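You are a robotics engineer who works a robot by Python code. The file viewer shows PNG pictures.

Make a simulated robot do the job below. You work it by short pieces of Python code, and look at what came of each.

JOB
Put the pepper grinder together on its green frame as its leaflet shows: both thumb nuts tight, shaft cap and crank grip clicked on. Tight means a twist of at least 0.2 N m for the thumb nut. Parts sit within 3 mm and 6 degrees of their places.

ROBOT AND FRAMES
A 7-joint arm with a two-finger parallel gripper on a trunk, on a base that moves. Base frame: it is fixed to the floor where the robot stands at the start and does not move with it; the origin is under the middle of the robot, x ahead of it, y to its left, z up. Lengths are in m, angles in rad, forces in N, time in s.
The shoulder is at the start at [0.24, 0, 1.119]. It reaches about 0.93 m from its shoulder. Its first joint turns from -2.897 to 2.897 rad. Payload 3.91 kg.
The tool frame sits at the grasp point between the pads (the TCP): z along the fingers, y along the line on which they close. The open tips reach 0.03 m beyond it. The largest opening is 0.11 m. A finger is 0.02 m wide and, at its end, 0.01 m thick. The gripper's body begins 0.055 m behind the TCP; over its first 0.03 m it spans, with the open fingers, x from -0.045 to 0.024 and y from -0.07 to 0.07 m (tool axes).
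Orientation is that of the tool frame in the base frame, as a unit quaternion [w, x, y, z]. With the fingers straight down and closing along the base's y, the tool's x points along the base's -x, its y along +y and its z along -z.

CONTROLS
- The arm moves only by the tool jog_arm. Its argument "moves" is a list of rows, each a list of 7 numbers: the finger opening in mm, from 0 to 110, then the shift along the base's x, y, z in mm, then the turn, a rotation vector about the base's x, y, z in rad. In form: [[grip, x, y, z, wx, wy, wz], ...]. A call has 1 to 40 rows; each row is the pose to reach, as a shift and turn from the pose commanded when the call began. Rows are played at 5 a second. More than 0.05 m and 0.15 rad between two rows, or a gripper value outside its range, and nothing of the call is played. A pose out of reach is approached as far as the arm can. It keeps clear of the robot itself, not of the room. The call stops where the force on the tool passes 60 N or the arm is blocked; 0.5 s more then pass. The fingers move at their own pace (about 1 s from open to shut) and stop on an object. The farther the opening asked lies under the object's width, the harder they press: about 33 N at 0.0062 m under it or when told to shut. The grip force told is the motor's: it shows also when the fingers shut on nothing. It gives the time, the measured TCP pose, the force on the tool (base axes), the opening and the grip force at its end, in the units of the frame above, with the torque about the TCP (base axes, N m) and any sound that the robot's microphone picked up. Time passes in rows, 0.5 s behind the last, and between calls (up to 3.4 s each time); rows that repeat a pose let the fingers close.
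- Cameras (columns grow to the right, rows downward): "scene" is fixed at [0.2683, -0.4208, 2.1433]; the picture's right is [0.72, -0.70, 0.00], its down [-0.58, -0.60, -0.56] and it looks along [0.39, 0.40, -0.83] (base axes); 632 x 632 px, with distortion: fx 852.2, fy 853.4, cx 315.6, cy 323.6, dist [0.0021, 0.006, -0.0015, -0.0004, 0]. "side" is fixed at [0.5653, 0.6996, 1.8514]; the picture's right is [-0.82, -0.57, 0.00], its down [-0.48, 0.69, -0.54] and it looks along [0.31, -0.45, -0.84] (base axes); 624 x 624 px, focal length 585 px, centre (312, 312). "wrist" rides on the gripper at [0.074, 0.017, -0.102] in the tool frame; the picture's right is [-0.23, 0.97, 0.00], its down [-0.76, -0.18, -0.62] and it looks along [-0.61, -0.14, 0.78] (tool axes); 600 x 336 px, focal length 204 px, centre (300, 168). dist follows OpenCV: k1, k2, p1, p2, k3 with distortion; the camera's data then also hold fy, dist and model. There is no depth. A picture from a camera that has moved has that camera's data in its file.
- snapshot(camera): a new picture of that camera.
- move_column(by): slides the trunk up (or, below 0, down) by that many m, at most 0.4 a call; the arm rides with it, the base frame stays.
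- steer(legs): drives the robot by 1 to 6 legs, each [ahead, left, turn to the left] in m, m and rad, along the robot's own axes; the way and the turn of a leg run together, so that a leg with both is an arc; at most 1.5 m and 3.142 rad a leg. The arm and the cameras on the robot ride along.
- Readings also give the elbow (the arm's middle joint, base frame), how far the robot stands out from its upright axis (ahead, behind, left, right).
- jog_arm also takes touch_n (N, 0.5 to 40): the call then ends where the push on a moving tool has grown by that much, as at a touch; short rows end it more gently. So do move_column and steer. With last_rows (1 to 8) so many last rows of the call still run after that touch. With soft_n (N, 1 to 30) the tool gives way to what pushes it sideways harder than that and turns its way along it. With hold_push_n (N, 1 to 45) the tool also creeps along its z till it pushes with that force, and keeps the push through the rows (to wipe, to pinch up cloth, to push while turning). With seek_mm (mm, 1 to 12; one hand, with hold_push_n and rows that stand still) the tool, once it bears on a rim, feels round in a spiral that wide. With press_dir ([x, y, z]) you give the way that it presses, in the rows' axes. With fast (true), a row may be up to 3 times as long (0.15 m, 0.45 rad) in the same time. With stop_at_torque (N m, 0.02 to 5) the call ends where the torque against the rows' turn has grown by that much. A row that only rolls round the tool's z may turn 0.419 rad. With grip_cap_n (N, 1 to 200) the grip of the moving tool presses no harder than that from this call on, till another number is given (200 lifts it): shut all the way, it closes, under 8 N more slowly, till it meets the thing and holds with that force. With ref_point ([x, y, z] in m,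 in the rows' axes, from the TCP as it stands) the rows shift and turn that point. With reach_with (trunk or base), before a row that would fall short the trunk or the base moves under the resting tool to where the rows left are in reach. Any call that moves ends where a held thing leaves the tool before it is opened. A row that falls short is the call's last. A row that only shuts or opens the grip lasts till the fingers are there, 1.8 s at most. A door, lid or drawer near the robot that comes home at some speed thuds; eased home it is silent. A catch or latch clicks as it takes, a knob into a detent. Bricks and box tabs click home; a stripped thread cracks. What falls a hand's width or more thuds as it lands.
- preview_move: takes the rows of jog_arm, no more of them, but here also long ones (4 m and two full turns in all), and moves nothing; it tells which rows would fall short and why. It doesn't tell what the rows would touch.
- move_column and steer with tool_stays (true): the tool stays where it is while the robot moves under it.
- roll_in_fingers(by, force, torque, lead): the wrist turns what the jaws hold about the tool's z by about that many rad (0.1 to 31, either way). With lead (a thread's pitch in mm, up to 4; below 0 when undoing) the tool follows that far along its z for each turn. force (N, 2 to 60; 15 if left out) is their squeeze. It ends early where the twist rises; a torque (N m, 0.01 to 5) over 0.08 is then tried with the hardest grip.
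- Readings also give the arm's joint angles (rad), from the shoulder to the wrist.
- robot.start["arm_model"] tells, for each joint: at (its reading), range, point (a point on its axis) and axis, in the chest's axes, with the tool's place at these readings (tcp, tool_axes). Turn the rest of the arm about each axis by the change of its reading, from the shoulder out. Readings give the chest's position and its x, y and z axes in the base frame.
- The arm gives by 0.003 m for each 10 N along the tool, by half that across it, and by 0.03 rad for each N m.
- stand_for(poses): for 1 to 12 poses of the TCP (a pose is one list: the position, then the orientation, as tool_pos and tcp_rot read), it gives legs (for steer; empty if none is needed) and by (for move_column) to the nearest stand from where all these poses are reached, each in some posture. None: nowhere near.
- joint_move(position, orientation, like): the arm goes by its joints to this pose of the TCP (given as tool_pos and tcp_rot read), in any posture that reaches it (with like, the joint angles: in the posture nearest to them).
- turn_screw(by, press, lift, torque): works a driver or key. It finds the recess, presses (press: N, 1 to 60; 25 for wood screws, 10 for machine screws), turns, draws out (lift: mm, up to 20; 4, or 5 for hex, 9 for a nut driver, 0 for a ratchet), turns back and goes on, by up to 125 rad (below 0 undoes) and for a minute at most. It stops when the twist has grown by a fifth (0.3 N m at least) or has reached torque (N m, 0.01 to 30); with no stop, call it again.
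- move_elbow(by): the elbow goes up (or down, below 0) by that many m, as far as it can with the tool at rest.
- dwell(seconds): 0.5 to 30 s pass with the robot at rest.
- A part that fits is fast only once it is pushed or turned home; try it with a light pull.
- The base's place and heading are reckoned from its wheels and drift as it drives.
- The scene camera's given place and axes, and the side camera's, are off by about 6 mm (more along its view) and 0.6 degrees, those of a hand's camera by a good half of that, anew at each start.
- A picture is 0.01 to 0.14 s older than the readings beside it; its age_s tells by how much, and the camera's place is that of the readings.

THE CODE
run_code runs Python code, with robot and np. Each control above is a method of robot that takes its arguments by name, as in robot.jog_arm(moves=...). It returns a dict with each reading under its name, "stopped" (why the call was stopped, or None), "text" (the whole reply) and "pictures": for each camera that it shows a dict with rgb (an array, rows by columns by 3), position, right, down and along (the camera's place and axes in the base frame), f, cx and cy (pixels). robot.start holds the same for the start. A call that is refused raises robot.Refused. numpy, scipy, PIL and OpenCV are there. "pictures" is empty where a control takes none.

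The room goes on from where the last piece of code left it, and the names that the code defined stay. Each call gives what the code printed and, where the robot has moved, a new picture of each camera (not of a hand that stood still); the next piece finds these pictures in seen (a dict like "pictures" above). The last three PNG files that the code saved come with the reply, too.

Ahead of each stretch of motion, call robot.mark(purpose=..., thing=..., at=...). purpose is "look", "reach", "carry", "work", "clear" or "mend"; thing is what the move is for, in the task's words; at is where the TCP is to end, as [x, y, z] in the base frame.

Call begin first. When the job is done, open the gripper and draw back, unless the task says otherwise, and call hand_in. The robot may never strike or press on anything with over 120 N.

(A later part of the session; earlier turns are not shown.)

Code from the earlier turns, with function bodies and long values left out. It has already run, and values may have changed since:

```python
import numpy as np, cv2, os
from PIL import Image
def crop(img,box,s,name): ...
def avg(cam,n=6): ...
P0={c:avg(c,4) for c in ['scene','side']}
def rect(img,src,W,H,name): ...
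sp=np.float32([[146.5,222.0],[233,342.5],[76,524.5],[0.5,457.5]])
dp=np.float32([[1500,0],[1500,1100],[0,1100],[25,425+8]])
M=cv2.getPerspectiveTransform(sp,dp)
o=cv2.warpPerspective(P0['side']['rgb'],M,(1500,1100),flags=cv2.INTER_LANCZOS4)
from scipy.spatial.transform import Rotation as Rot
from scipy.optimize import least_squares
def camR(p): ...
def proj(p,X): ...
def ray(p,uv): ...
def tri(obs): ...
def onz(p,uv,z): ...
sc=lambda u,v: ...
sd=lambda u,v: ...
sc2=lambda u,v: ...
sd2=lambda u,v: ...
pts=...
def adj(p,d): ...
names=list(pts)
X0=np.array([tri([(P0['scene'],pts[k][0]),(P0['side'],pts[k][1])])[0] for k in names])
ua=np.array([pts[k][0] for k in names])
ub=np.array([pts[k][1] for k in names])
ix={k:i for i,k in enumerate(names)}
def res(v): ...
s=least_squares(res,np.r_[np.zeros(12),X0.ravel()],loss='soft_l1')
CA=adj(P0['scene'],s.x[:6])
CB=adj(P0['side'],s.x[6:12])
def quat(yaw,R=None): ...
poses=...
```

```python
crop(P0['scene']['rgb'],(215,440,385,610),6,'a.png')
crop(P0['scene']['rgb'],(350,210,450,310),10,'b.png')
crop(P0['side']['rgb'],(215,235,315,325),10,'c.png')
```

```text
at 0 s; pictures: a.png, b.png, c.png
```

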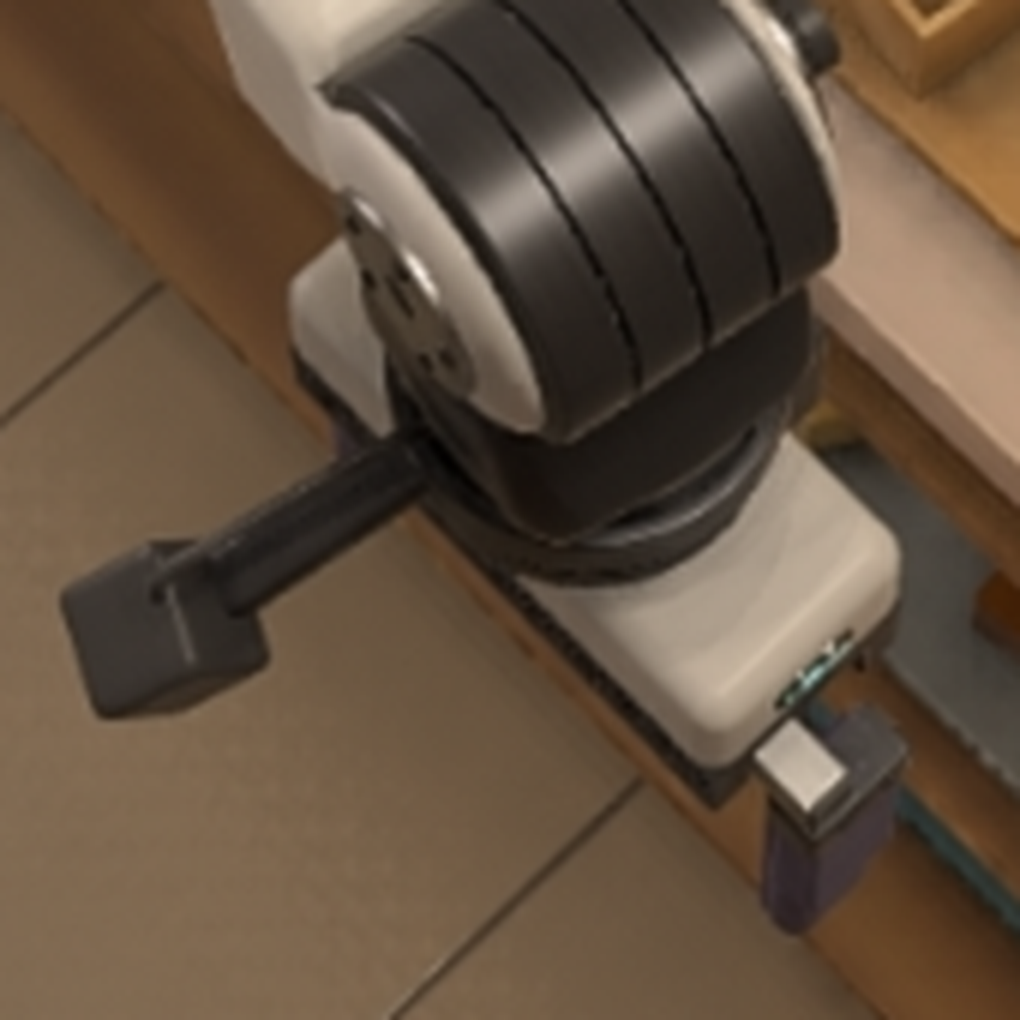

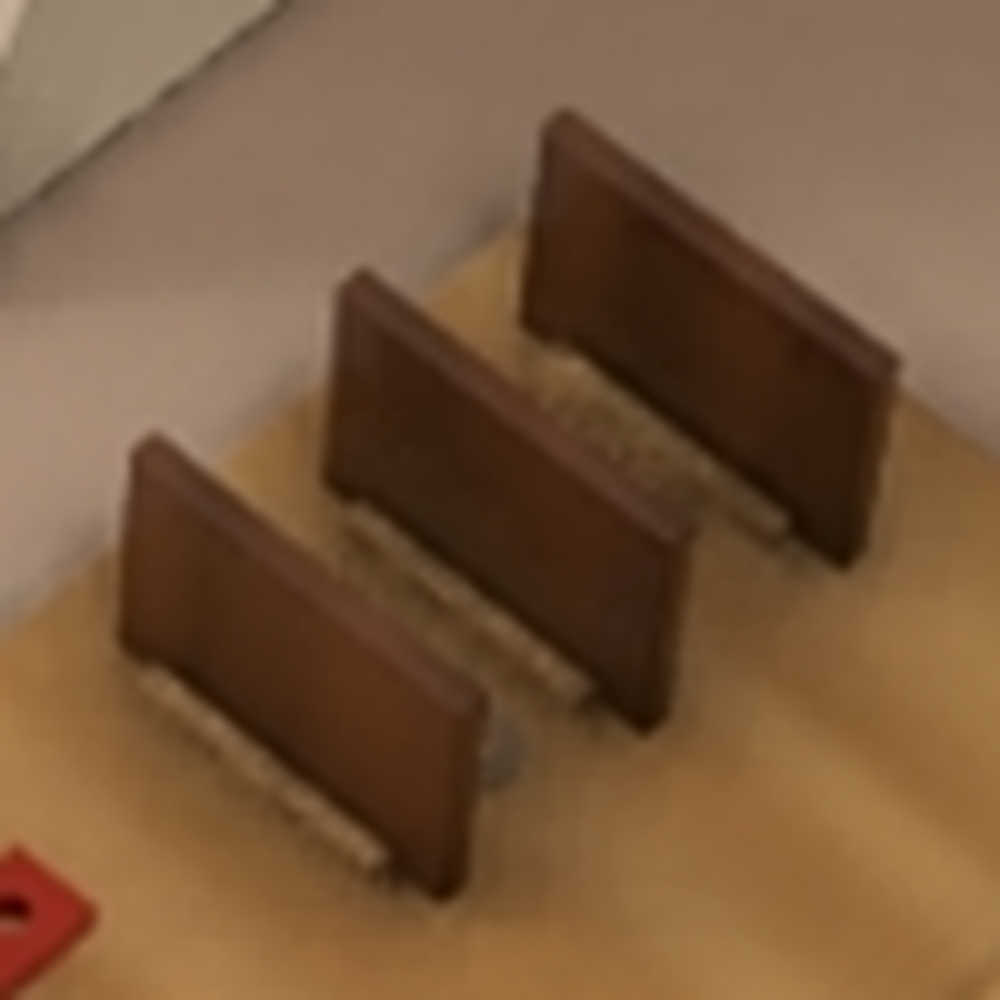

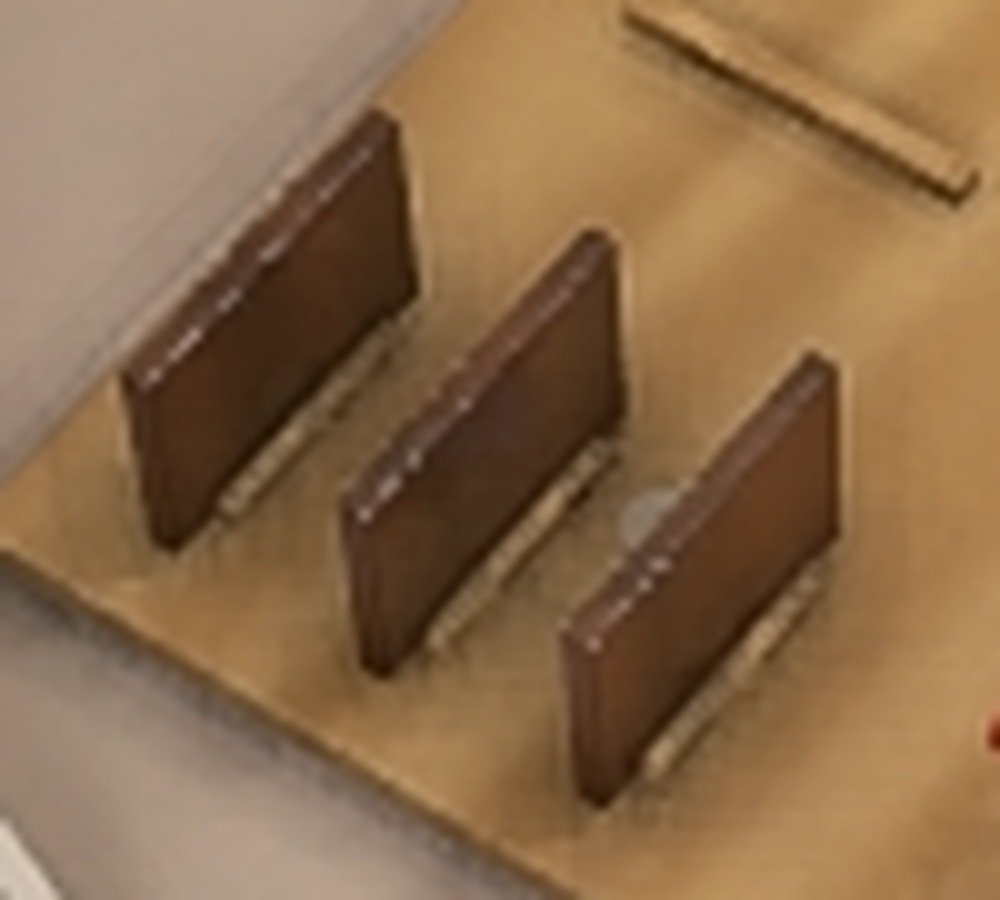

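```python
a3=lambda u,v:(350+u/10,210+v/10); b3=lambda u,v:(215+u/10,235+v/10)
pp={'p1L':(a3(147,440),b3(582,637)),'p1R':(a3(478,703),b3(822,360)),'p2L':(a3(352,276),b3(357,506)),'p2R':(a3(683,530),b3(599,234)),'p3L':(a3(556,116),b3(136,383)),'p3R':(a3(890,366),b3(386,116)),
'postFL':(sc2(215,495),sd2(520,760)),'postFR':(sc2(470,730),sd2(765,432)),'postBL':(sc2(535,280),sd2(195,512)),'postBR':(sc2(805,505),sd2(452,212))}
for k,(a,b) in pp.items(): print(k,*tri([(CA,a),(CB,b)]))
AM=robot.start['arm_model']
def fk(q,chest):
    T=np.eye(4); pts_=[]
    for i in range(7):
        p=np.array(AM['point'][i]);ax=np.array(AM['axis'][i]);ax=ax/np.linalg.norm(ax)
        pts_.append(T[:3,:3]@p+T[:3,3]+chest)
        R=Rot.from_rotvec(ax*(q[i]-AM['at'][i])).as_matrix();M=np.eye(4);M[:3,:3]=R;M[:3,3]=p-R@p;T=T@M
    return T[:3,:3]@np.array(AM['tcp'])+T[:3,3]+chest, T[:3,:3]@np.array(AM['tool_axes']).T, np.array(pts_)
R0=np.array([[-1,0,0],[0,1,0],[0,0,-1.]])
def Rz(y): return Rot.from_rotvec([0,0,y]).as_matrix()
lo,hi=np.array(AM['range']).T
def ik(pos,R,chest,q0):
    def f(q):
        p,Rr,_=fk(q,chest); return np.r_[(p-pos)*100,Rot.from_matrix(Rr@R.T).as_rotvec()*30,(q-q0)*0.02]
    s=least_squares(f,np.clip(q0,lo+.02,hi-.02),bounds=(lo+.01,hi-.01)); return s.x,np.abs(s.fun[:6]).max()
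q0=np.array(AM['at'])
for bx,by in [(0.27,0.10),(0.27,0.15)]:
    ch=np.array([0.1406+bx,by,1.119]);print(bx,by)
    for n,p in dict(p3=[1.11,0.17,0.92],nutB=[1.12,0,0.885],shaft=[1.094,-0.139,1.08],cap=[0.82,-0.35,0.885],deck=[0.92,-0.27,0.885],drawer=[0.78,0.01,0.9],rodL=[0.86,0.528,1.1],mid=[0.86,0.46,0.92],dr=[0.76,0.46,0.92]).items():
        q,e=ik(np.array(p),R0,ch,q0);print(n,q.round(2),round(e,3),fk(q,ch)[2][3].round(2))
```

```text
p1L [0.9921 0.2178 0.9142] [0.7, 0.7]
p1R [0.9934 0.1358 0.9126] [0.6, 0.6]
p2L [1.0467 0.2182 0.9145] [0.5, 0.5]
p2R [1.0483 0.1364 0.9136] [0.3, 0.3]
p3L [1.1025 0.2189 0.9134] [0.8, 0.8]
p3R [1.1037 0.136  0.9127] [0.7, 0.7]
postFL [0.8119 0.5099 0.9165] [1.1, 1.1]
postFR [0.8107 0.4137 0.9178] [0.2, 0.2]
postBL [0.9101 0.5076 0.9188] [0.2, 0.2]
postBR [0.9097 0.4109 0.9176] [0.8, 0.8]
0.27 0.1
p3 [-0.8   1.63  1.62  1.36  1.51  1.53  2.58] 0.0 [0.79 0.33 1.14]
nutB [-0.48  1.58  1.66  1.29  1.53  1.48  2.33] 0.0 [0.85 0.23 1.12]
shaft [-0.18  1.82  1.49  1.09  1.38  1.76  2.2 ] 0.0 [0.86 0.13 1.21]
cap [0.16 1.59 1.66 1.62 1.56 1.48 1.36] 0.0 [0.86 0.01 1.12]
deck [-0.06  1.59  1.67  1.6   1.55  1.48  1.61] 0.0 [0.87 0.09 1.12]
drawer [-0.94  1.67  1.65  2.53  1.58  1.44  1.55] 0.0 [0.75 0.37 1.15]
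rodL [-1.61  1.61  1.13  1.61  1.53  2.    2.99] 4.0 [0.53 0.46 1.15]
mid [-1.7   1.58  1.56  1.83  1.57  1.58  2.99] 0.712 [0.5  0.46 1.12]
dr [-1.97  1.6   1.57  2.07  1.57  1.56  2.99] 1.371 [0.4  0.45 1.13]
0.27 0.15
p3 [-0.72  1.63  1.62  1.38  1.5   1.53  2.49] 0.0 [0.8  0.36 1.14]
nutB [-0.37  1.58  1.66  1.23  1.53  1.49  2.28] 0.0 [0.86 0.25 1.12]
shaft [-0.03  1.82  1.51  0.96  1.4   1.76  2.2 ] 0.0 [0.86 0.13 1.21]
cap [0.3  1.58 1.66 1.44 1.55 1.49 1.41] 0.0 [0.84 0.01 1.12]
deck [0.08 1.58 1.66 1.44 1.55 1.48 1.62] 0.0 [0.87 0.09 1.12]
drawer [-0.75  1.66  1.65  2.47  1.58  1.45  1.42] 0.0 [0.8  0.37 1.15]
rodL [-1.6   1.62  1.13  1.67  1.48  2.    2.99] 1.573 [0.53 0.51 1.15]
mid [-1.69  1.65  1.61  1.93  1.51  1.51  2.9 ] 0.0 [0.5  0.51 1.15]
dr [-1.98  1.66  1.6   2.17  1.52  1.5   2.95] 0.0 [0.4  0.49 1.15]
at 0 s; pictures: none, as the robot has not moved
```

```python
import time
def q2R(q): return Rot.from_quat([q[1],q[2],q[3],q[0]]).as_matrix()
ST={'r':robot.start,'grip':110.}
VIEWS={}
def pose(r=None):
    r=r or ST['r']; return np.array(r['tool_pos'],float),q2R(r['tcp_rot'])
def Rt(yaw,tilt=0.):
    # tilt>0: hand leans away from the camera side (toward tool -x)
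    return Rz(np.radians(yaw))@R0@Rot.from_rotvec([0,np.radians(tilt),0]).as_matrix()
def show(r):
    p,R=pose(r); y=np.degrees(np.arctan2(-R[0,1],R[1,1]))
    print('t',r.get('time'),'stop',r['stopped'],'| tcp',p,'tip',p+R[:,2]*0.03,'yaw %.2f'%y,'z',R[:,2],'\n   F',r['contact_force'],'T',r['torque'],'w',r['width'],'gf',r['gripper_force'],'q',r['joint angles'])
    ex=[l for l in r['text'].split('\n') if not l.split(':')[0] in ('time','tool_pos','tcp_rot','contact_force','torque','width','gripper_force','joint angles','elbow','trunk travel left (down, up)','robot x, y, heading','stands out','chest position','chest axes')]
    if ex: print('   ',ex)
def grab(name,cams=('wrist','scene','side'),n=2):
    v={'pose':pose(),'w':ST['r']['width']}
    for c in cams:
        ims=[]
        for i in range(n):
            p=robot.snapshot(camera=c)['pictures'][c]; ims.append(p['rgb'].astype(float))
        p=dict(p);p['rgb']=np.mean(ims,0).round().astype(np.uint8); v[c]=p
    VIEWS[name]=v; return v
print(Rt(0,20)[:,2])
robot.mark(purpose='reach',thing='first wall panel (drive up to the table)',at=[0.749,-0.048,1.185])
r=robot.steer(legs=[[0.26,0.13,0]]); ST['r']=r; print(r['text'])
v=grab('v0')
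```

```text
[-0.342   0.     -0.9397]
time: 2.3
tool_pos: [0.7508, -0.0474, 1.1839]
tcp_rot: [0.0, 0.001, 1.0, 0.0]
contact_force: [0.2, 0.0, 0.3]
torque: [-0.02, 0.02, 0.0]
width: 0.1101
gripper_force: 0.1
joint angles: [-0.646, 1.998, 0.949, 2.138, 0.862, 1.796, 1.428]
elbow: [0.7741, 0.3003, 1.2863]
trunk travel left (down, up): [-0.633, 0.049]
robot x, y, heading: [0.2572, 0.13, -0.004]
stands out: [0.582, 0.34, 0.34, 0.34]
chest position: [0.4009, 0.1286, 1.1178]
chest axes: [[1.0, -0.0009, -0.0003], [0.0009, 1.0, -0.0001], [0.0003, 0.0001, 1.0]]
at 2 s; pictures: scene, wrist, side
```

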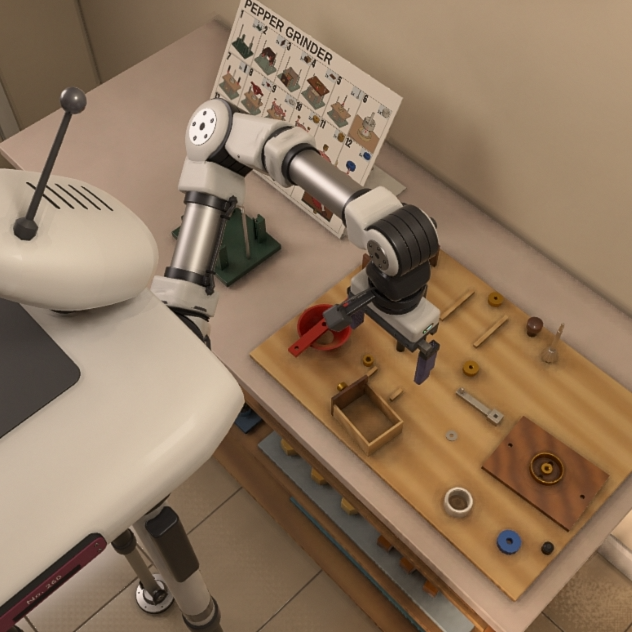

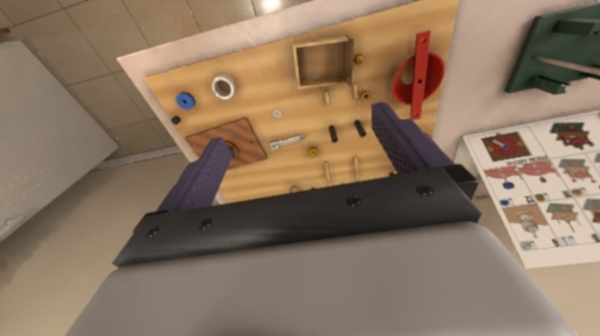

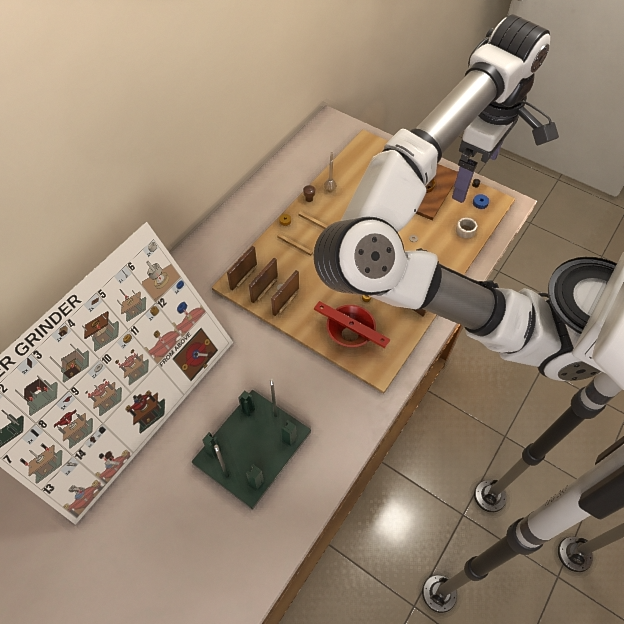

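```python
print('leaflet',tri([(CA,(403,97.5)),(CB,(146.5,222))]),tri([(CA,(340.5,238.5)),(CB,(233,342.5))]),tri([(CA,(200.5,129)),(CB,(76,524.5))]))
def R2par(R,yaw_hint=None):
    # R = Rz(yaw) R0 Ry(tilt) Rx(roll)
    M=R@R0.T  # = Rz(yaw) * R0 Ry Rx R0^T = Rz(yaw) Ry(tilt) Rx(-roll)
    y,t,ro=Rot.from_matrix(M).as_euler('ZYX',degrees=True)
    if yaw_hint is not None: y=y+360*round((yaw_hint-y)/360)
    return y,t,-ro
def par2R(y,t=0,ro=0): return Rt(y,t)@Rot.from_rotvec([np.radians(ro),0,0]).as_matrix()
ST['yaw']=0.
def cur():
    p,R=pose(); y,t,ro=R2par(R,ST['yaw']); ST['yaw']=y
    return np.r_[p,y,t,ro,ST['grip']]
def W(p=None,yaw=None,tilt=None,roll=None,grip=None,r=0.04,tip=None,v=None):
    return dict(p=p,yaw=yaw,tilt=tilt,roll=roll,grip=grip,r=r,tip=tip,v=v)
def plan(wps,vmax=0.04,wmax=0.125,acc=0.014,vend=0.004,hold=0,start=None):
    c=cur() if start is None else np.array(start,float); K=[c]; rad=[0]; vs=[]
    for w in wps:
        k=K[-1].copy()
        for i,n in ((3,'yaw'),(4,'tilt'),(5,'roll'),(6,'grip')):
            if w[n] is not None: k[i]=w[n]
        if w['p'] is not None: k[:3]=w['p']
        if w['tip'] is not None: k[:3]=np.array(w['tip'])-0.03*par2R(*k[3:6])[:,2]
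        K.append(k); rad.append(w['r']); vs.append(w['v'] or vmax)
    K=np.array(K)
    def dist(a,b): return max(np.linalg.norm(a[:3]-b[:3]),np.radians(np.linalg.norm(a[3:6]-b[3:6]))*vmax/wmax,1e-7)
    D=[K[0]];V=[vs[0]]
    def line(a,b,v):
        n=max(2,int(dist(a,b)/0.0005))
        for t in np.linspace(0,1,n+1)[1:]: D.append(a+(b-a)*t);V.append(v)
    for i in range(1,len(K)):
        if i<len(K)-1:
            l0,l1=dist(K[i-1],K[i]),dist(K[i],K[i+1]); r0=min(rad[i],l0*0.5 if i>1 else l0*0.9); r1=min(rad[i],l1*0.5 if i<len(K)-2 else l1*0.9)
            a=K[i]+(K[i-1]-K[i])*r0/l0; b=K[i]+(K[i+1]-K[i])*r1/l1
            line(D[-1],a,vs[i-1])
            for t in np.linspace(0,1,60)[1:]: D.append((1-t)**2*a+2*t*(1-t)*K[i]+t*t*b);V.append(vs[i-1]*(1-t)+vs[i]*t)
        else: line(D[-1],K[i],vs[i-1])
    D=np.array(D);V=np.array(V,float); ds=np.array([dist(D[i],D[i+1]) for i in range(len(D)-1)])
    V[0]=min(V[0],0.008);V[-1]=min(V[-1],vend)
    for i in range(1,len(V)): V[i]=min(V[i],np.sqrt(V[i-1]**2+2*acc*ds[i-1]))
    for i in range(len(V)-2,-1,-1): V[i]=min(V[i],np.sqrt(V[i+1]**2+2*acc*0.7*ds[i]))
    T=np.r_[0,np.cumsum(ds/((V[1:]+V[:-1])/2))]; n=max(1,int(np.ceil(T[-1]-1e-6)))
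    Q=np.array([[np.interp(t,T,D[:,j]) for j in range(7)] for t in np.linspace(0,T[-1],n+1)[1:]])
    Q=np.r_[Q,np.repeat(Q[-1:],hold,0)]
    return c,Q
def torows(c,Q):
    Rc=par2R(*c[3:6]); rows=[]; prev=np.zeros(3)
    for k in Q:
        rv=Rot.from_matrix(par2R(*k[3:6])@Rc.T).as_rotvec(); a=np.linalg.norm(rv)
        if a>1e-6:
            alt=rv*(1-2*np.pi/a)
            if np.linalg.norm(alt-prev)<np.linalg.norm(rv-prev): rv=alt
        prev=rv; rows.append([float(np.clip(k[6],0,110))]+[float(x) for x in (k[:3]-c[:3])*1000]+[float(x) for x in rv])
    return rows
def go(wps,preview=False,vmax=0.04,wmax=0.125,acc=0.014,vend=0.004,hold=0,start=None,quiet=False,**kw):
    c,Q=plan(wps,vmax,wmax,acc,vend,hold,start); rows=torows(c,Q)
    if preview:
        print(len(rows),'rows',robot.preview_move(moves=rows)['text']); return
    r=robot.jog_arm(moves=rows,**kw); ST['r']=r; ST['grip']=rows[-1][0]; ST['yaw']=Q[-1][3]; ST['aim']=Q[-1]
    if not quiet: show(r); print('    err mm',((cur()[:3]-Q[-1][:3])*1000).round(2),'deg',(cur()[3:6]-Q[-1][3:6]).round(2),len(rows),'rows')
    return r
go([W([0.9927,0.1768,1.03],yaw=91,tilt=0,roll=0,grip=32)],preview=True)
```

```text
leaflet (array([1.173 , 0.3139, 1.1087]), [1.3, 1.3]) (array([1.0253, 0.3124, 0.8465]), [0.7, 0.7]) (array([1.0181, 0.7316, 0.8497]), [0.2, 0.2])
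16 rows every row is in reach
at 2 s; pictures: scene, wrist, side
```

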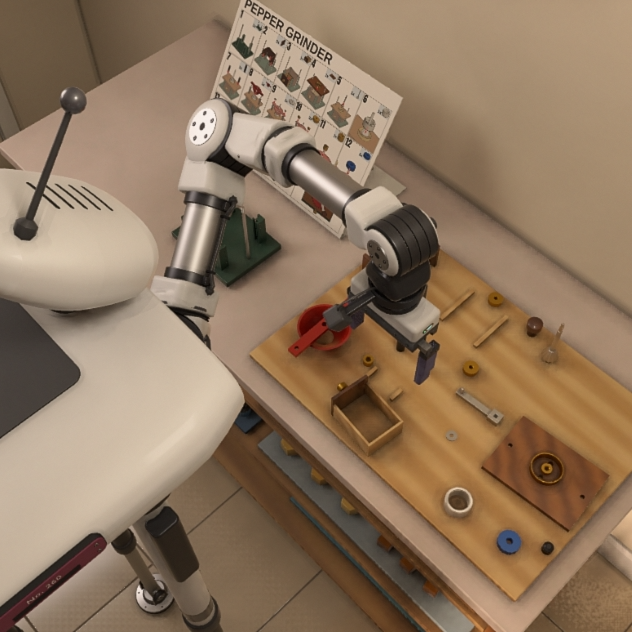

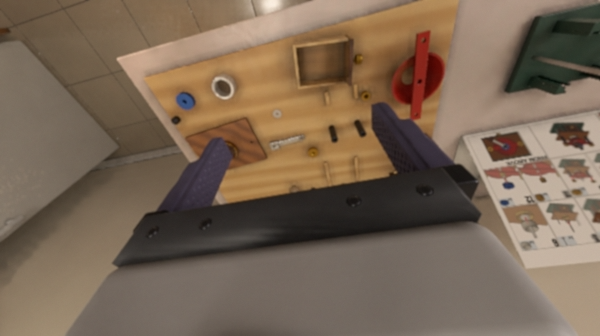

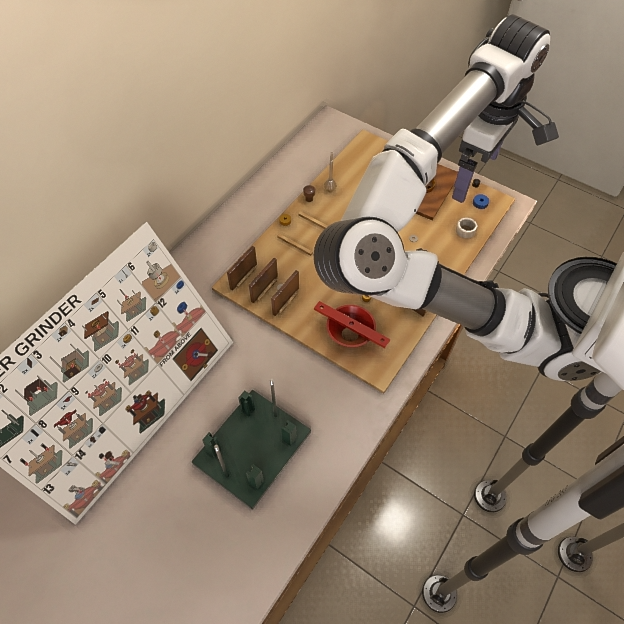

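```python
robot.mark(purpose='reach',thing='first wall panel',at=[0.993,0.177,0.925])
go([W([0.9927,0.1768,1.03],yaw=91,tilt=0,roll=0,grip=32)])
v=grab('v1')
def big(name,out='a.png',cam='wrist',box=None,s=3):
    im=VIEWS[name][cam]['rgb']; crop(im,box or (0,0,im.shape[1],im.shape[0]),s,out)
big('v1',box=(60,0,540,240),s=4)
print(v['wrist']['position'],pose())
```

```text
t 6.3 stop None | tcp [0.9928 0.1789 1.0309] tip [0.9928 0.1789 1.0009] yaw 91.21 z [ 0. -0. -1.] 
   F [-0.3, 0.6, 0.3] T [0.05, -0.01, -0.01] w 0.036 gf 0.0 q [-1.021, 1.857, 1.496, 1.784, 1.276, 1.581, 0.775]
    ["joints allow a turn about the tool's z of: [2.269, -3.84]"]
    err mm [0.1 2.1 0.9] deg [ 0.21  0.   -0.  ] 16 rows
[0.9766 0.102  1.1319] (array([0.9928, 0.1789, 1.0309]), array([[ 0.0212, -0.9998,  0.    ],
       [-0.9998, -0.0212, -0.    ],
       [ 0.    ,  0.    , -1.    ]]))
at 6 s; pictures: scene, wrist, side, a.png
```

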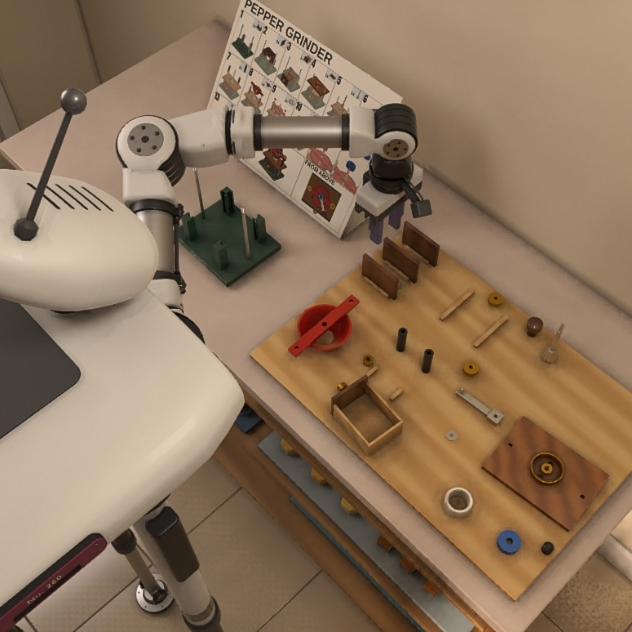

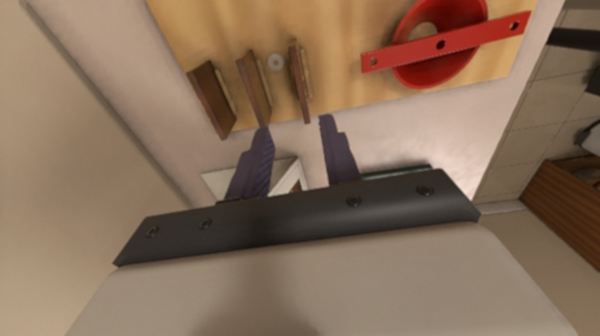

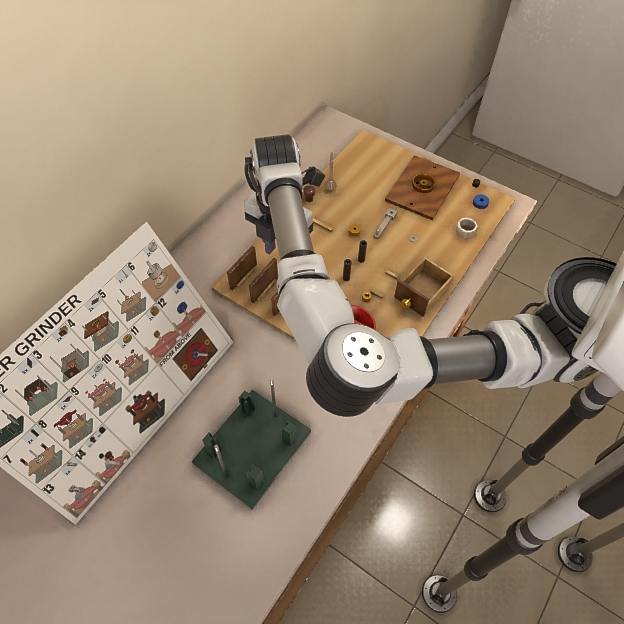

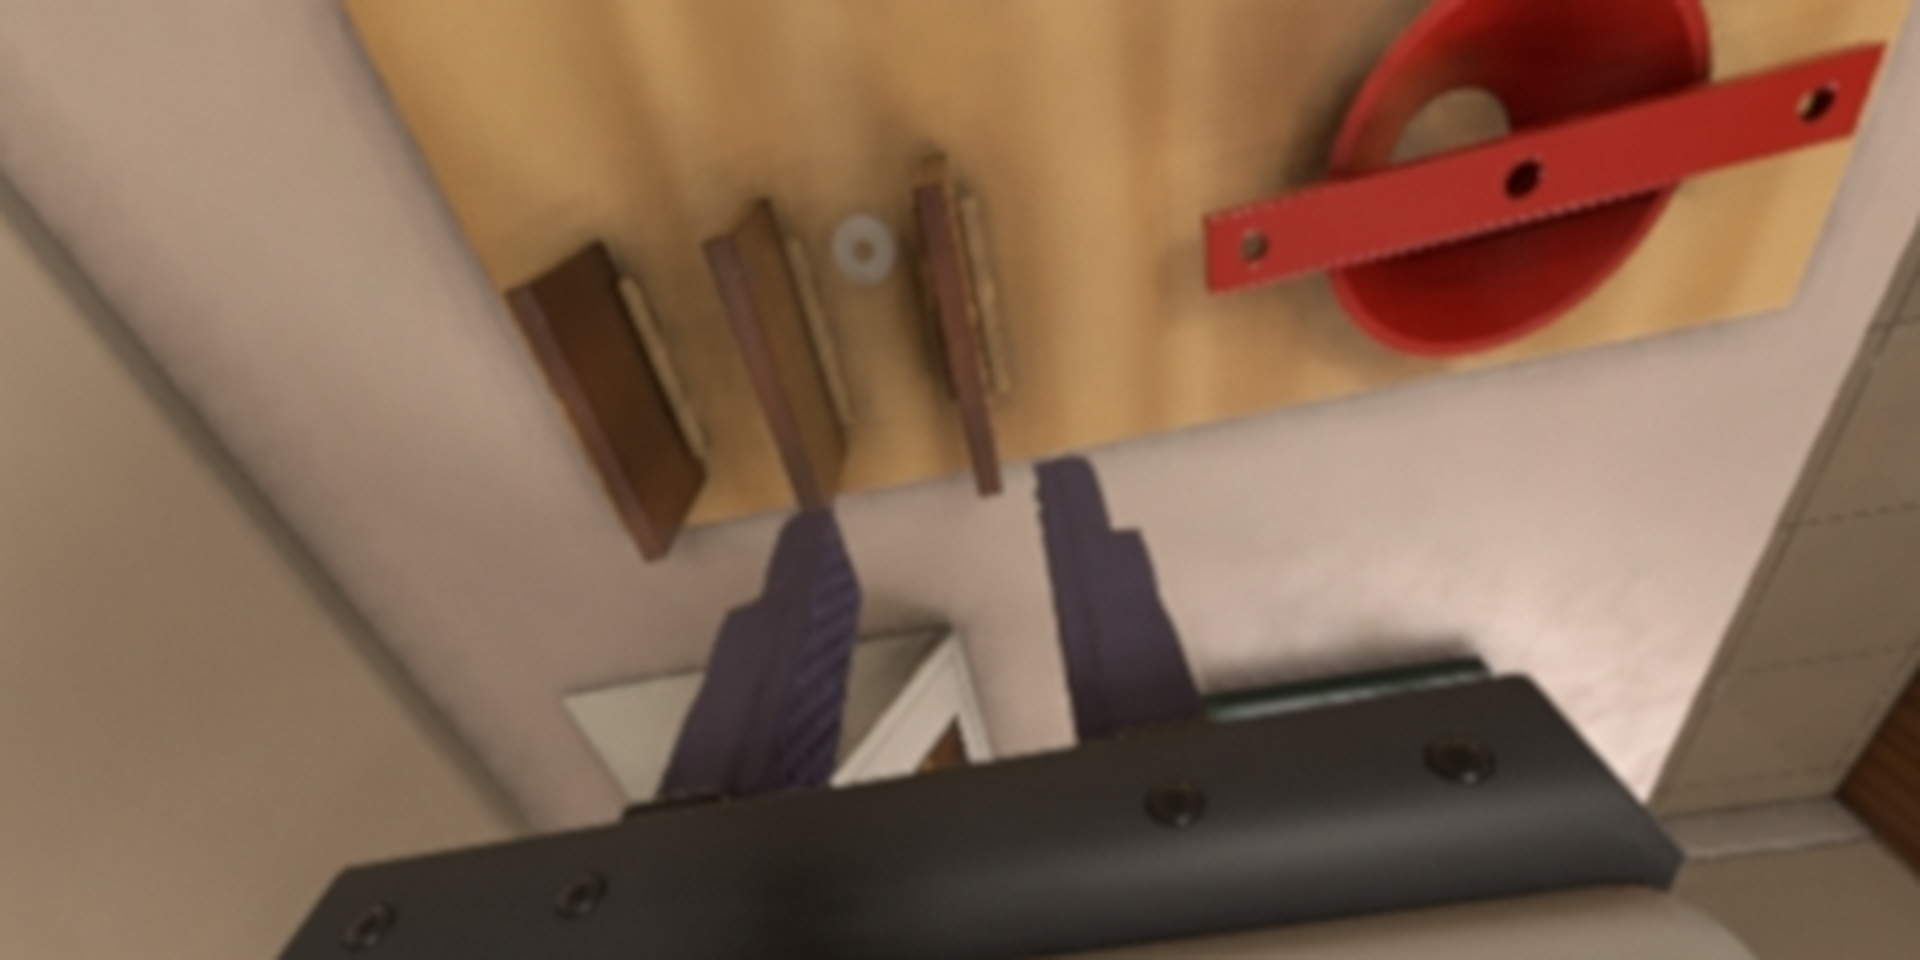

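```python
def chk(r,pw):
    p,R=pose(r); Rc=camR(pw)
    print('cam in tool',R.T@(pw['position']-p),'axes',(Rc@R).round(4).tolist(),pw.get('age_s'))
chk(robot.start,robot.start['pictures']['wrist'])
chk(r,r['pictures']['wrist']); chk(r,VIEWS['v0']['wrist'])
r1=ST['r']; chk(r1,r1['pictures']['wrist']); chk(r1,VIEWS['v1']['wrist']); chk(r1,seen['wrist'])
print(r1['text'])
s_=robot.snapshot(camera='wrist'); print(s_['text'], s_.keys())
for rr in (robot.start,r,r1):
    print(fk(rr['joint angles'],np.array(rr['chest position']))[0],rr['tool_pos'])
```

```text
cam in tool [ 0.0732  0.0175 -0.1019] axes [[-0.2246, 0.9745, -0.0017], [-0.762, -0.1767, -0.623], [-0.6074, -0.1386, 0.7822]] 0.049
Traceback (most recent call last):
  File "code12", line 6, in <module>
    chk(r,r['pictures']['wrist']); chk(r,VIEWS['v0']['wrist'])
          ~~~~~~~~~~~~~^^^^^^^^^
KeyError: 'wrist'
at 6 s; pictures: none, as the robot has not moved
```

```python
chk(r,VIEWS['v0']['wrist'])
r1=ST['r']; print(r1['pictures'].keys()); chk(r1,VIEWS['v1']['wrist']); chk(r1,seen['wrist'])
print(r1['text'])
s_=robot.snapshot(camera='wrist'); print(s_['text'], s_.keys()); print({k:v for k,v in s_['pictures']['wrist'].items() if k!='rgb'})
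for rr in (robot.start,r,r1):
    print(fk(rr['joint angles'],np.array(rr['chest position']))[0],rr['tool_pos'])
```

```text
cam in tool [ 0.0745  0.0175 -0.1011] axes [[-0.2253, 0.9743, 0.001], [-0.7618, -0.1755, -0.6235], [-0.6073, -0.1412, 0.7818]] 0.028
dict_keys([])
cam in tool [ 0.0765  0.0178 -0.101 ] axes [[-0.2276, 0.9738, 0.0005], [-0.7612, -0.1776, -0.6237], [-0.6072, -0.1423, 0.7817]] 0.031
cam in tool [ 0.0765  0.0178 -0.101 ] axes [[-0.2276, 0.9738, 0.0005], [-0.7612, -0.1776, -0.6237], [-0.6072, -0.1423, 0.7817]] 0.031
time: 6.3
tool_pos: [0.9928, 0.1789, 1.0309]
tcp_rot: [0.0, 0.715, -0.7, 0.0]
contact_force: [-0.3, 0.6, 0.3]
torque: [0.05, -0.01, -0.01]
width: 0.036
gripper_force: 0.0
joint angles: [-1.021, 1.857, 1.496, 1.784, 1.276, 1.581, 0.775]
elbow: [0.7133, 0.4062, 1.2238]
joints allow a turn about the tool's z of: [2.269, -3.84]
trunk travel left (down, up): [-0.633, 0.049]
robot x, y, heading: [0.2576, 0.1302, -0.004]
stands out: [0.787, 0.34, 0.349, 0.34]
chest position: [0.4012, 0.1299, 1.1176]
chest axes: [[1.0, -0.0009, -0.0001], [0.0009, 1.0, 0.0], [0.0001, 0.0, 1.0]]
taken dict_keys(['stopped', 'text', 'taken', 'pictures'])
{'position': array([0.9766, 0.102 , 1.1319]), 'right': array([-0.9784,  0.2069, -0.0005]), 'down': array([0.1615, 0.7648, 0.6237]), 'along': array([ 0.1294,  0.6101, -0.7817]), 'f': 204.0, 'cx': 300.0, 'cy': 168.0, 'age_s': 0.031}
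[ 0.4894 -0.1772  1.185 ] [0.4887, -0.1778, 1.185]
[ 0.7497 -0.0483  1.1838] [0.7508, -0.0474, 1.1839]
[0.992  0.1777 1.0307] [0.9928, 0.1789, 1.0309]
at 6 s; pictures: none, as the robot has not moved
```

```python
from PIL import ImageDraw
CT_pos=np.array([0.074,0.0174,-0.1016]); CT_R=camR(dict(right=[-0.2258,0.9742,0.],down=[-0.7617,-0.1766,-0.6234],along=[-0.6073,-0.1407,0.7819]))
camT=dict(position=CT_pos,right=CT_R[0],down=CT_R[1],along=CT_R[2],f=204.,cx=300.,cy=168.)
def overlay(cam,box,s,out,lines=(),points=(),img=None,gamma=1.0,grid=0):
    im=cam['rgb'] if img is None else img
    x0,y0,x1,y1=box
    if gamma!=1: im=(255*(im/255.)**gamma).astype(np.uint8)
    I=Image.fromarray(im).crop(box).resize(((x1-x0)*s,(y1-y0)*s),Image.BICUBIC); d=ImageDraw.Draw(I)
    for L in lines:
        uv=(proj(cam,L)-[x0,y0])*s; d.line([tuple(a) for a in uv],fill=(0,255,255),width=1)
    for P in points:
        u,v=((proj(cam,P)-[x0,y0])*s)[0]; d.line([(u-4,v),(u+4,v)],fill=(0,255,0));d.line([(u,v-4),(u,v+4)],fill=(0,255,0))
    if grid:
        for x in range((x0//grid+1)*grid,x1,grid): d.line([((x-x0)*s,0),((x-x0)*s,8)],fill=(255,255,0)); d.text(((x-x0)*s+2,8),str(x),fill=(255,255,0))
        for y in range((y0//grid+1)*grid,y1,grid): d.line([(0,(y-y0)*s),(8,(y-y0)*s)],fill=(255,255,0)); d.text((10,(y-y0)*s-4),str(y),fill=(255,255,0))
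    if out: I.save(out)
    return I
def fingers(w):
    L=[]
    for sgn in (1,-1):
        y=sgn*w/2
        L.append([[0.01,y,-0.04],[0.01,y,0.03],[-0.01,y,0.03],[-0.01,y,-0.04]]);L.append([[0.01,y,0.03],[0.01,y+sgn*0.01,0.03],[0.01,y+sgn*0.01,0.01]])
    return L
overlay(camT,(200,90,390,215),8,'a.png',fingers(0.036),img=VIEWS['v1']['wrist']['rgb'],gamma=0.7)
overlay(camT,(140,90,470,220),5,'b.png',fingers(0.110),img=VIEWS['v0']['wrist']['rgb'],gamma=0.7)
overlay(VIEWS['v1']['scene'],(345,180,435,260),12,'c.png',gamma=0.7)
```

```text
at 6 s; pictures: a.png, b.png, c.png
```

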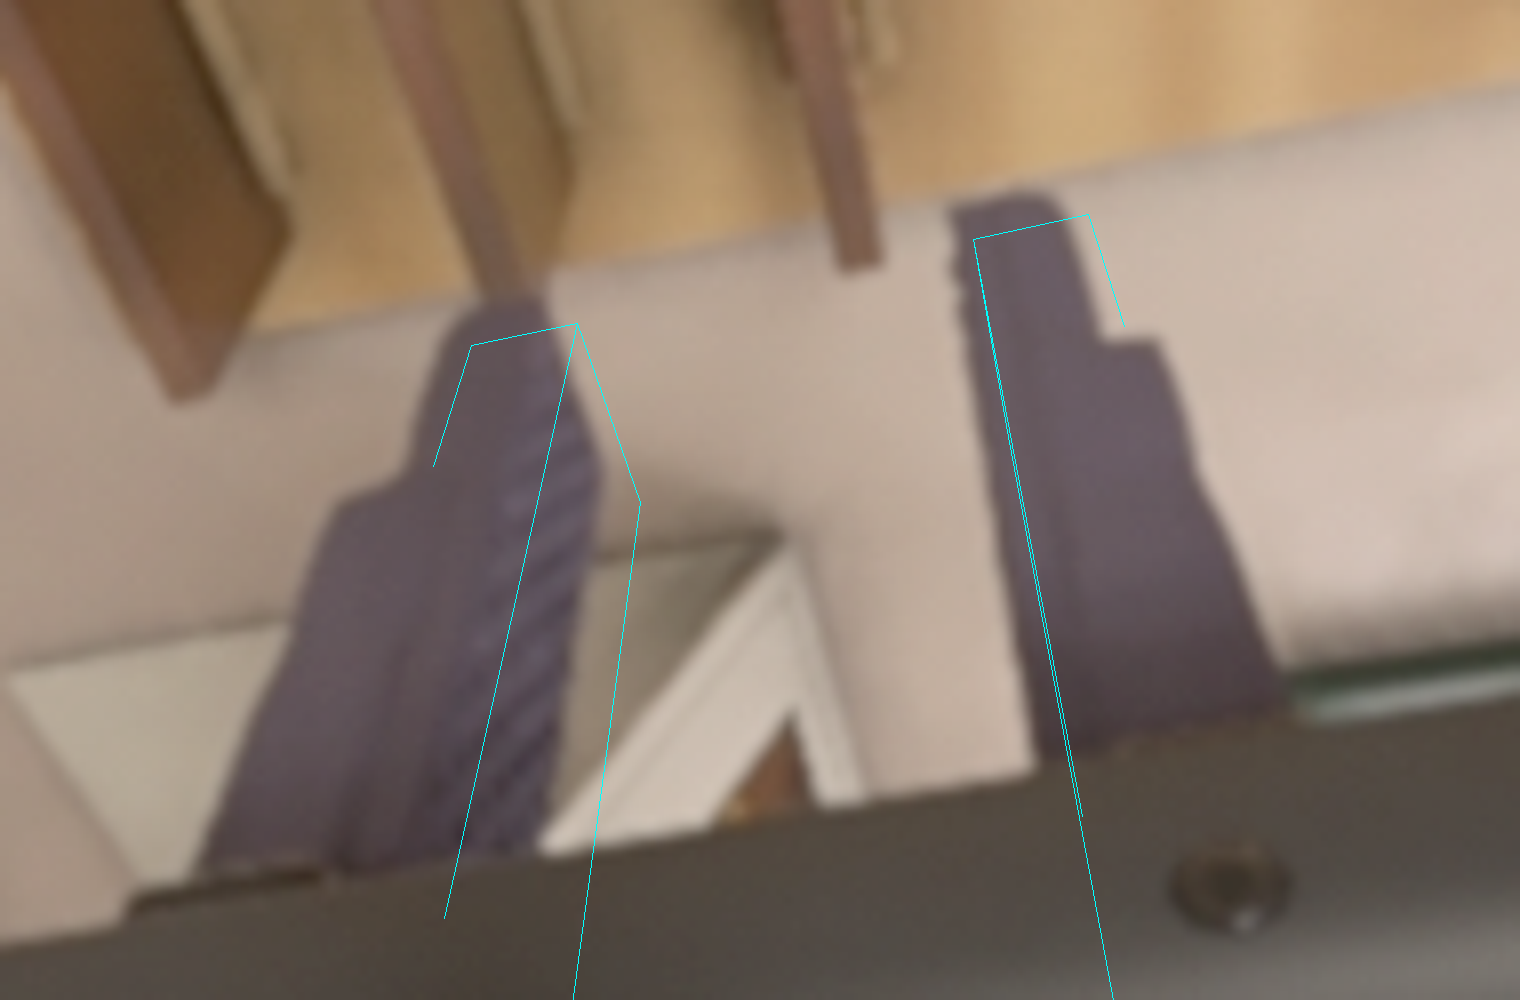

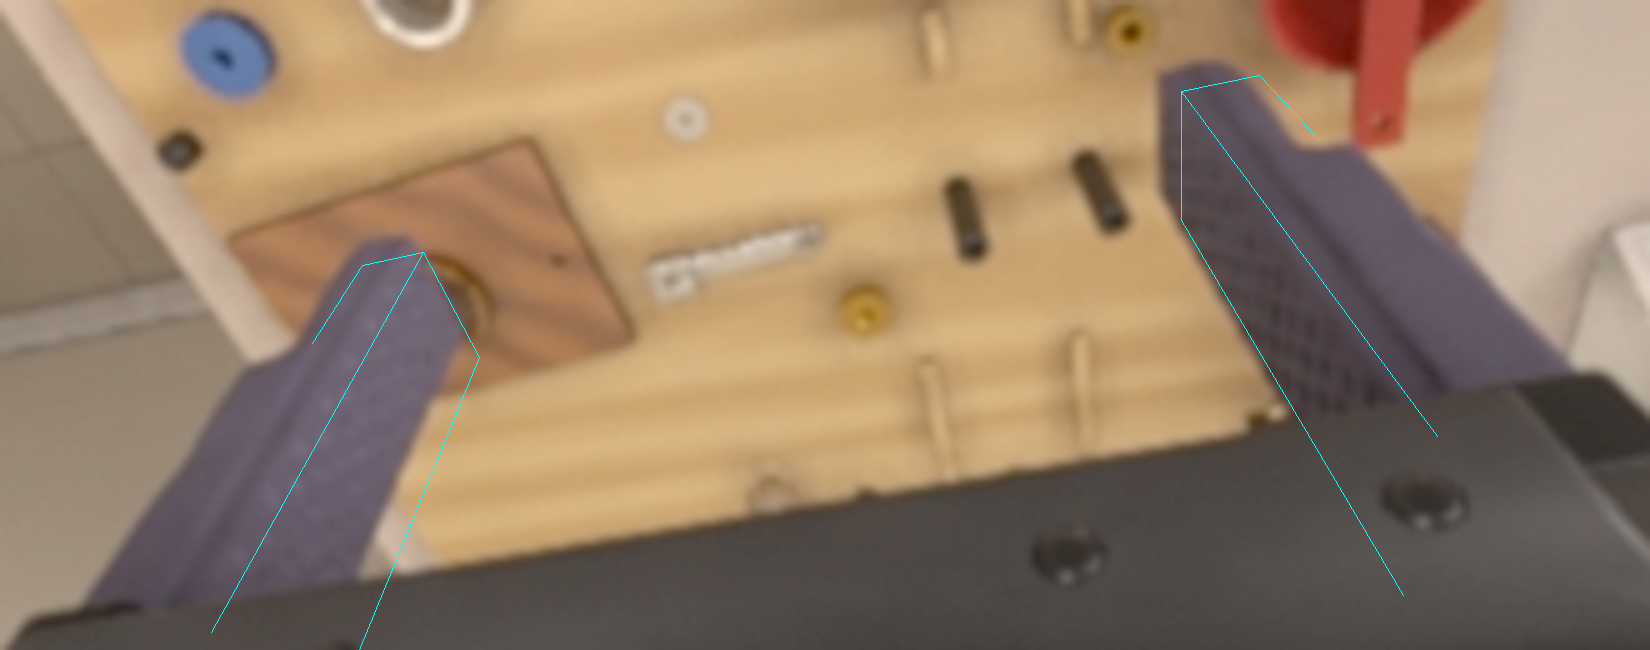

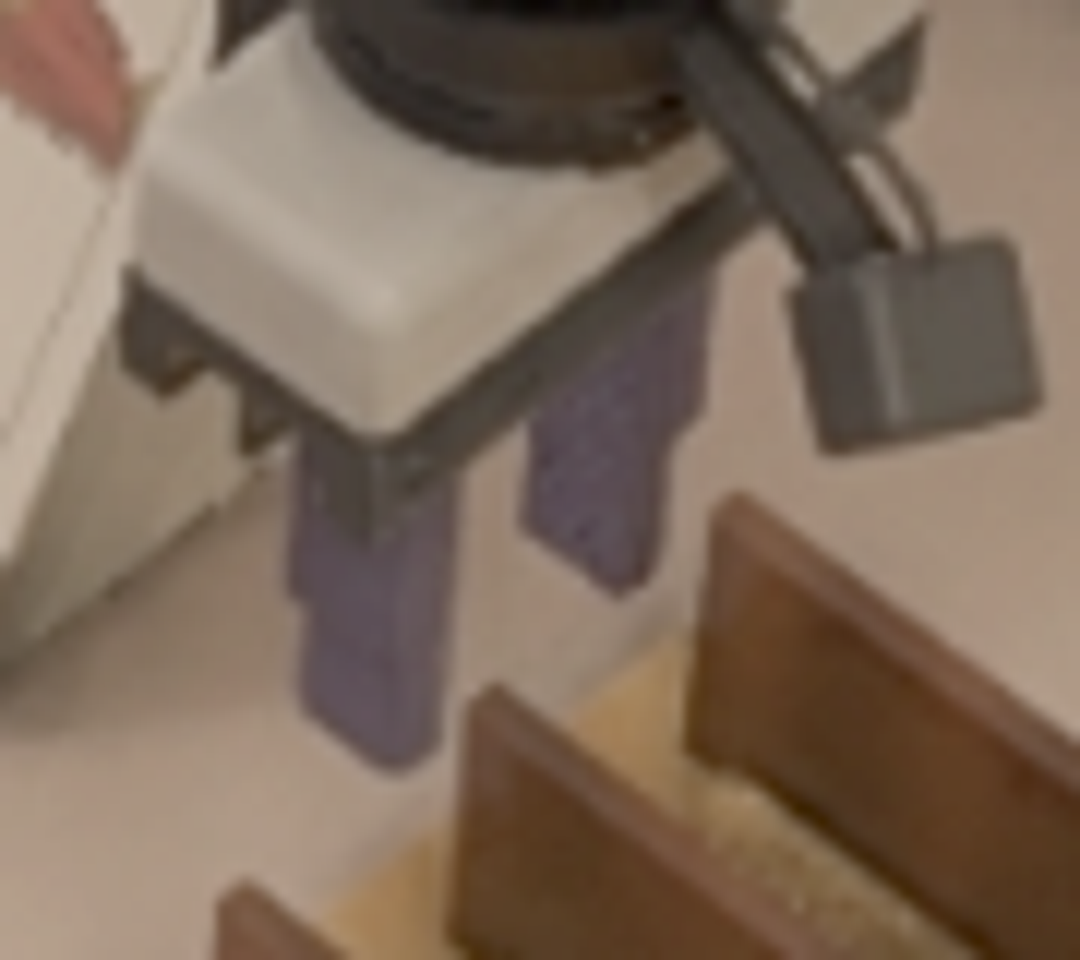

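```python
overlay(VIEWS['v0']['wrist'],(130,0,470,170),5,'a.png')
overlay(VIEWS['v0']['wrist'],(450,0,600,170),7,'b.png',gamma=0.7)
overlay(P0['scene'],(240,280,420,460),7,'c.png')
```

```text
at 6 s; pictures: a.png, b.png, c.png
```

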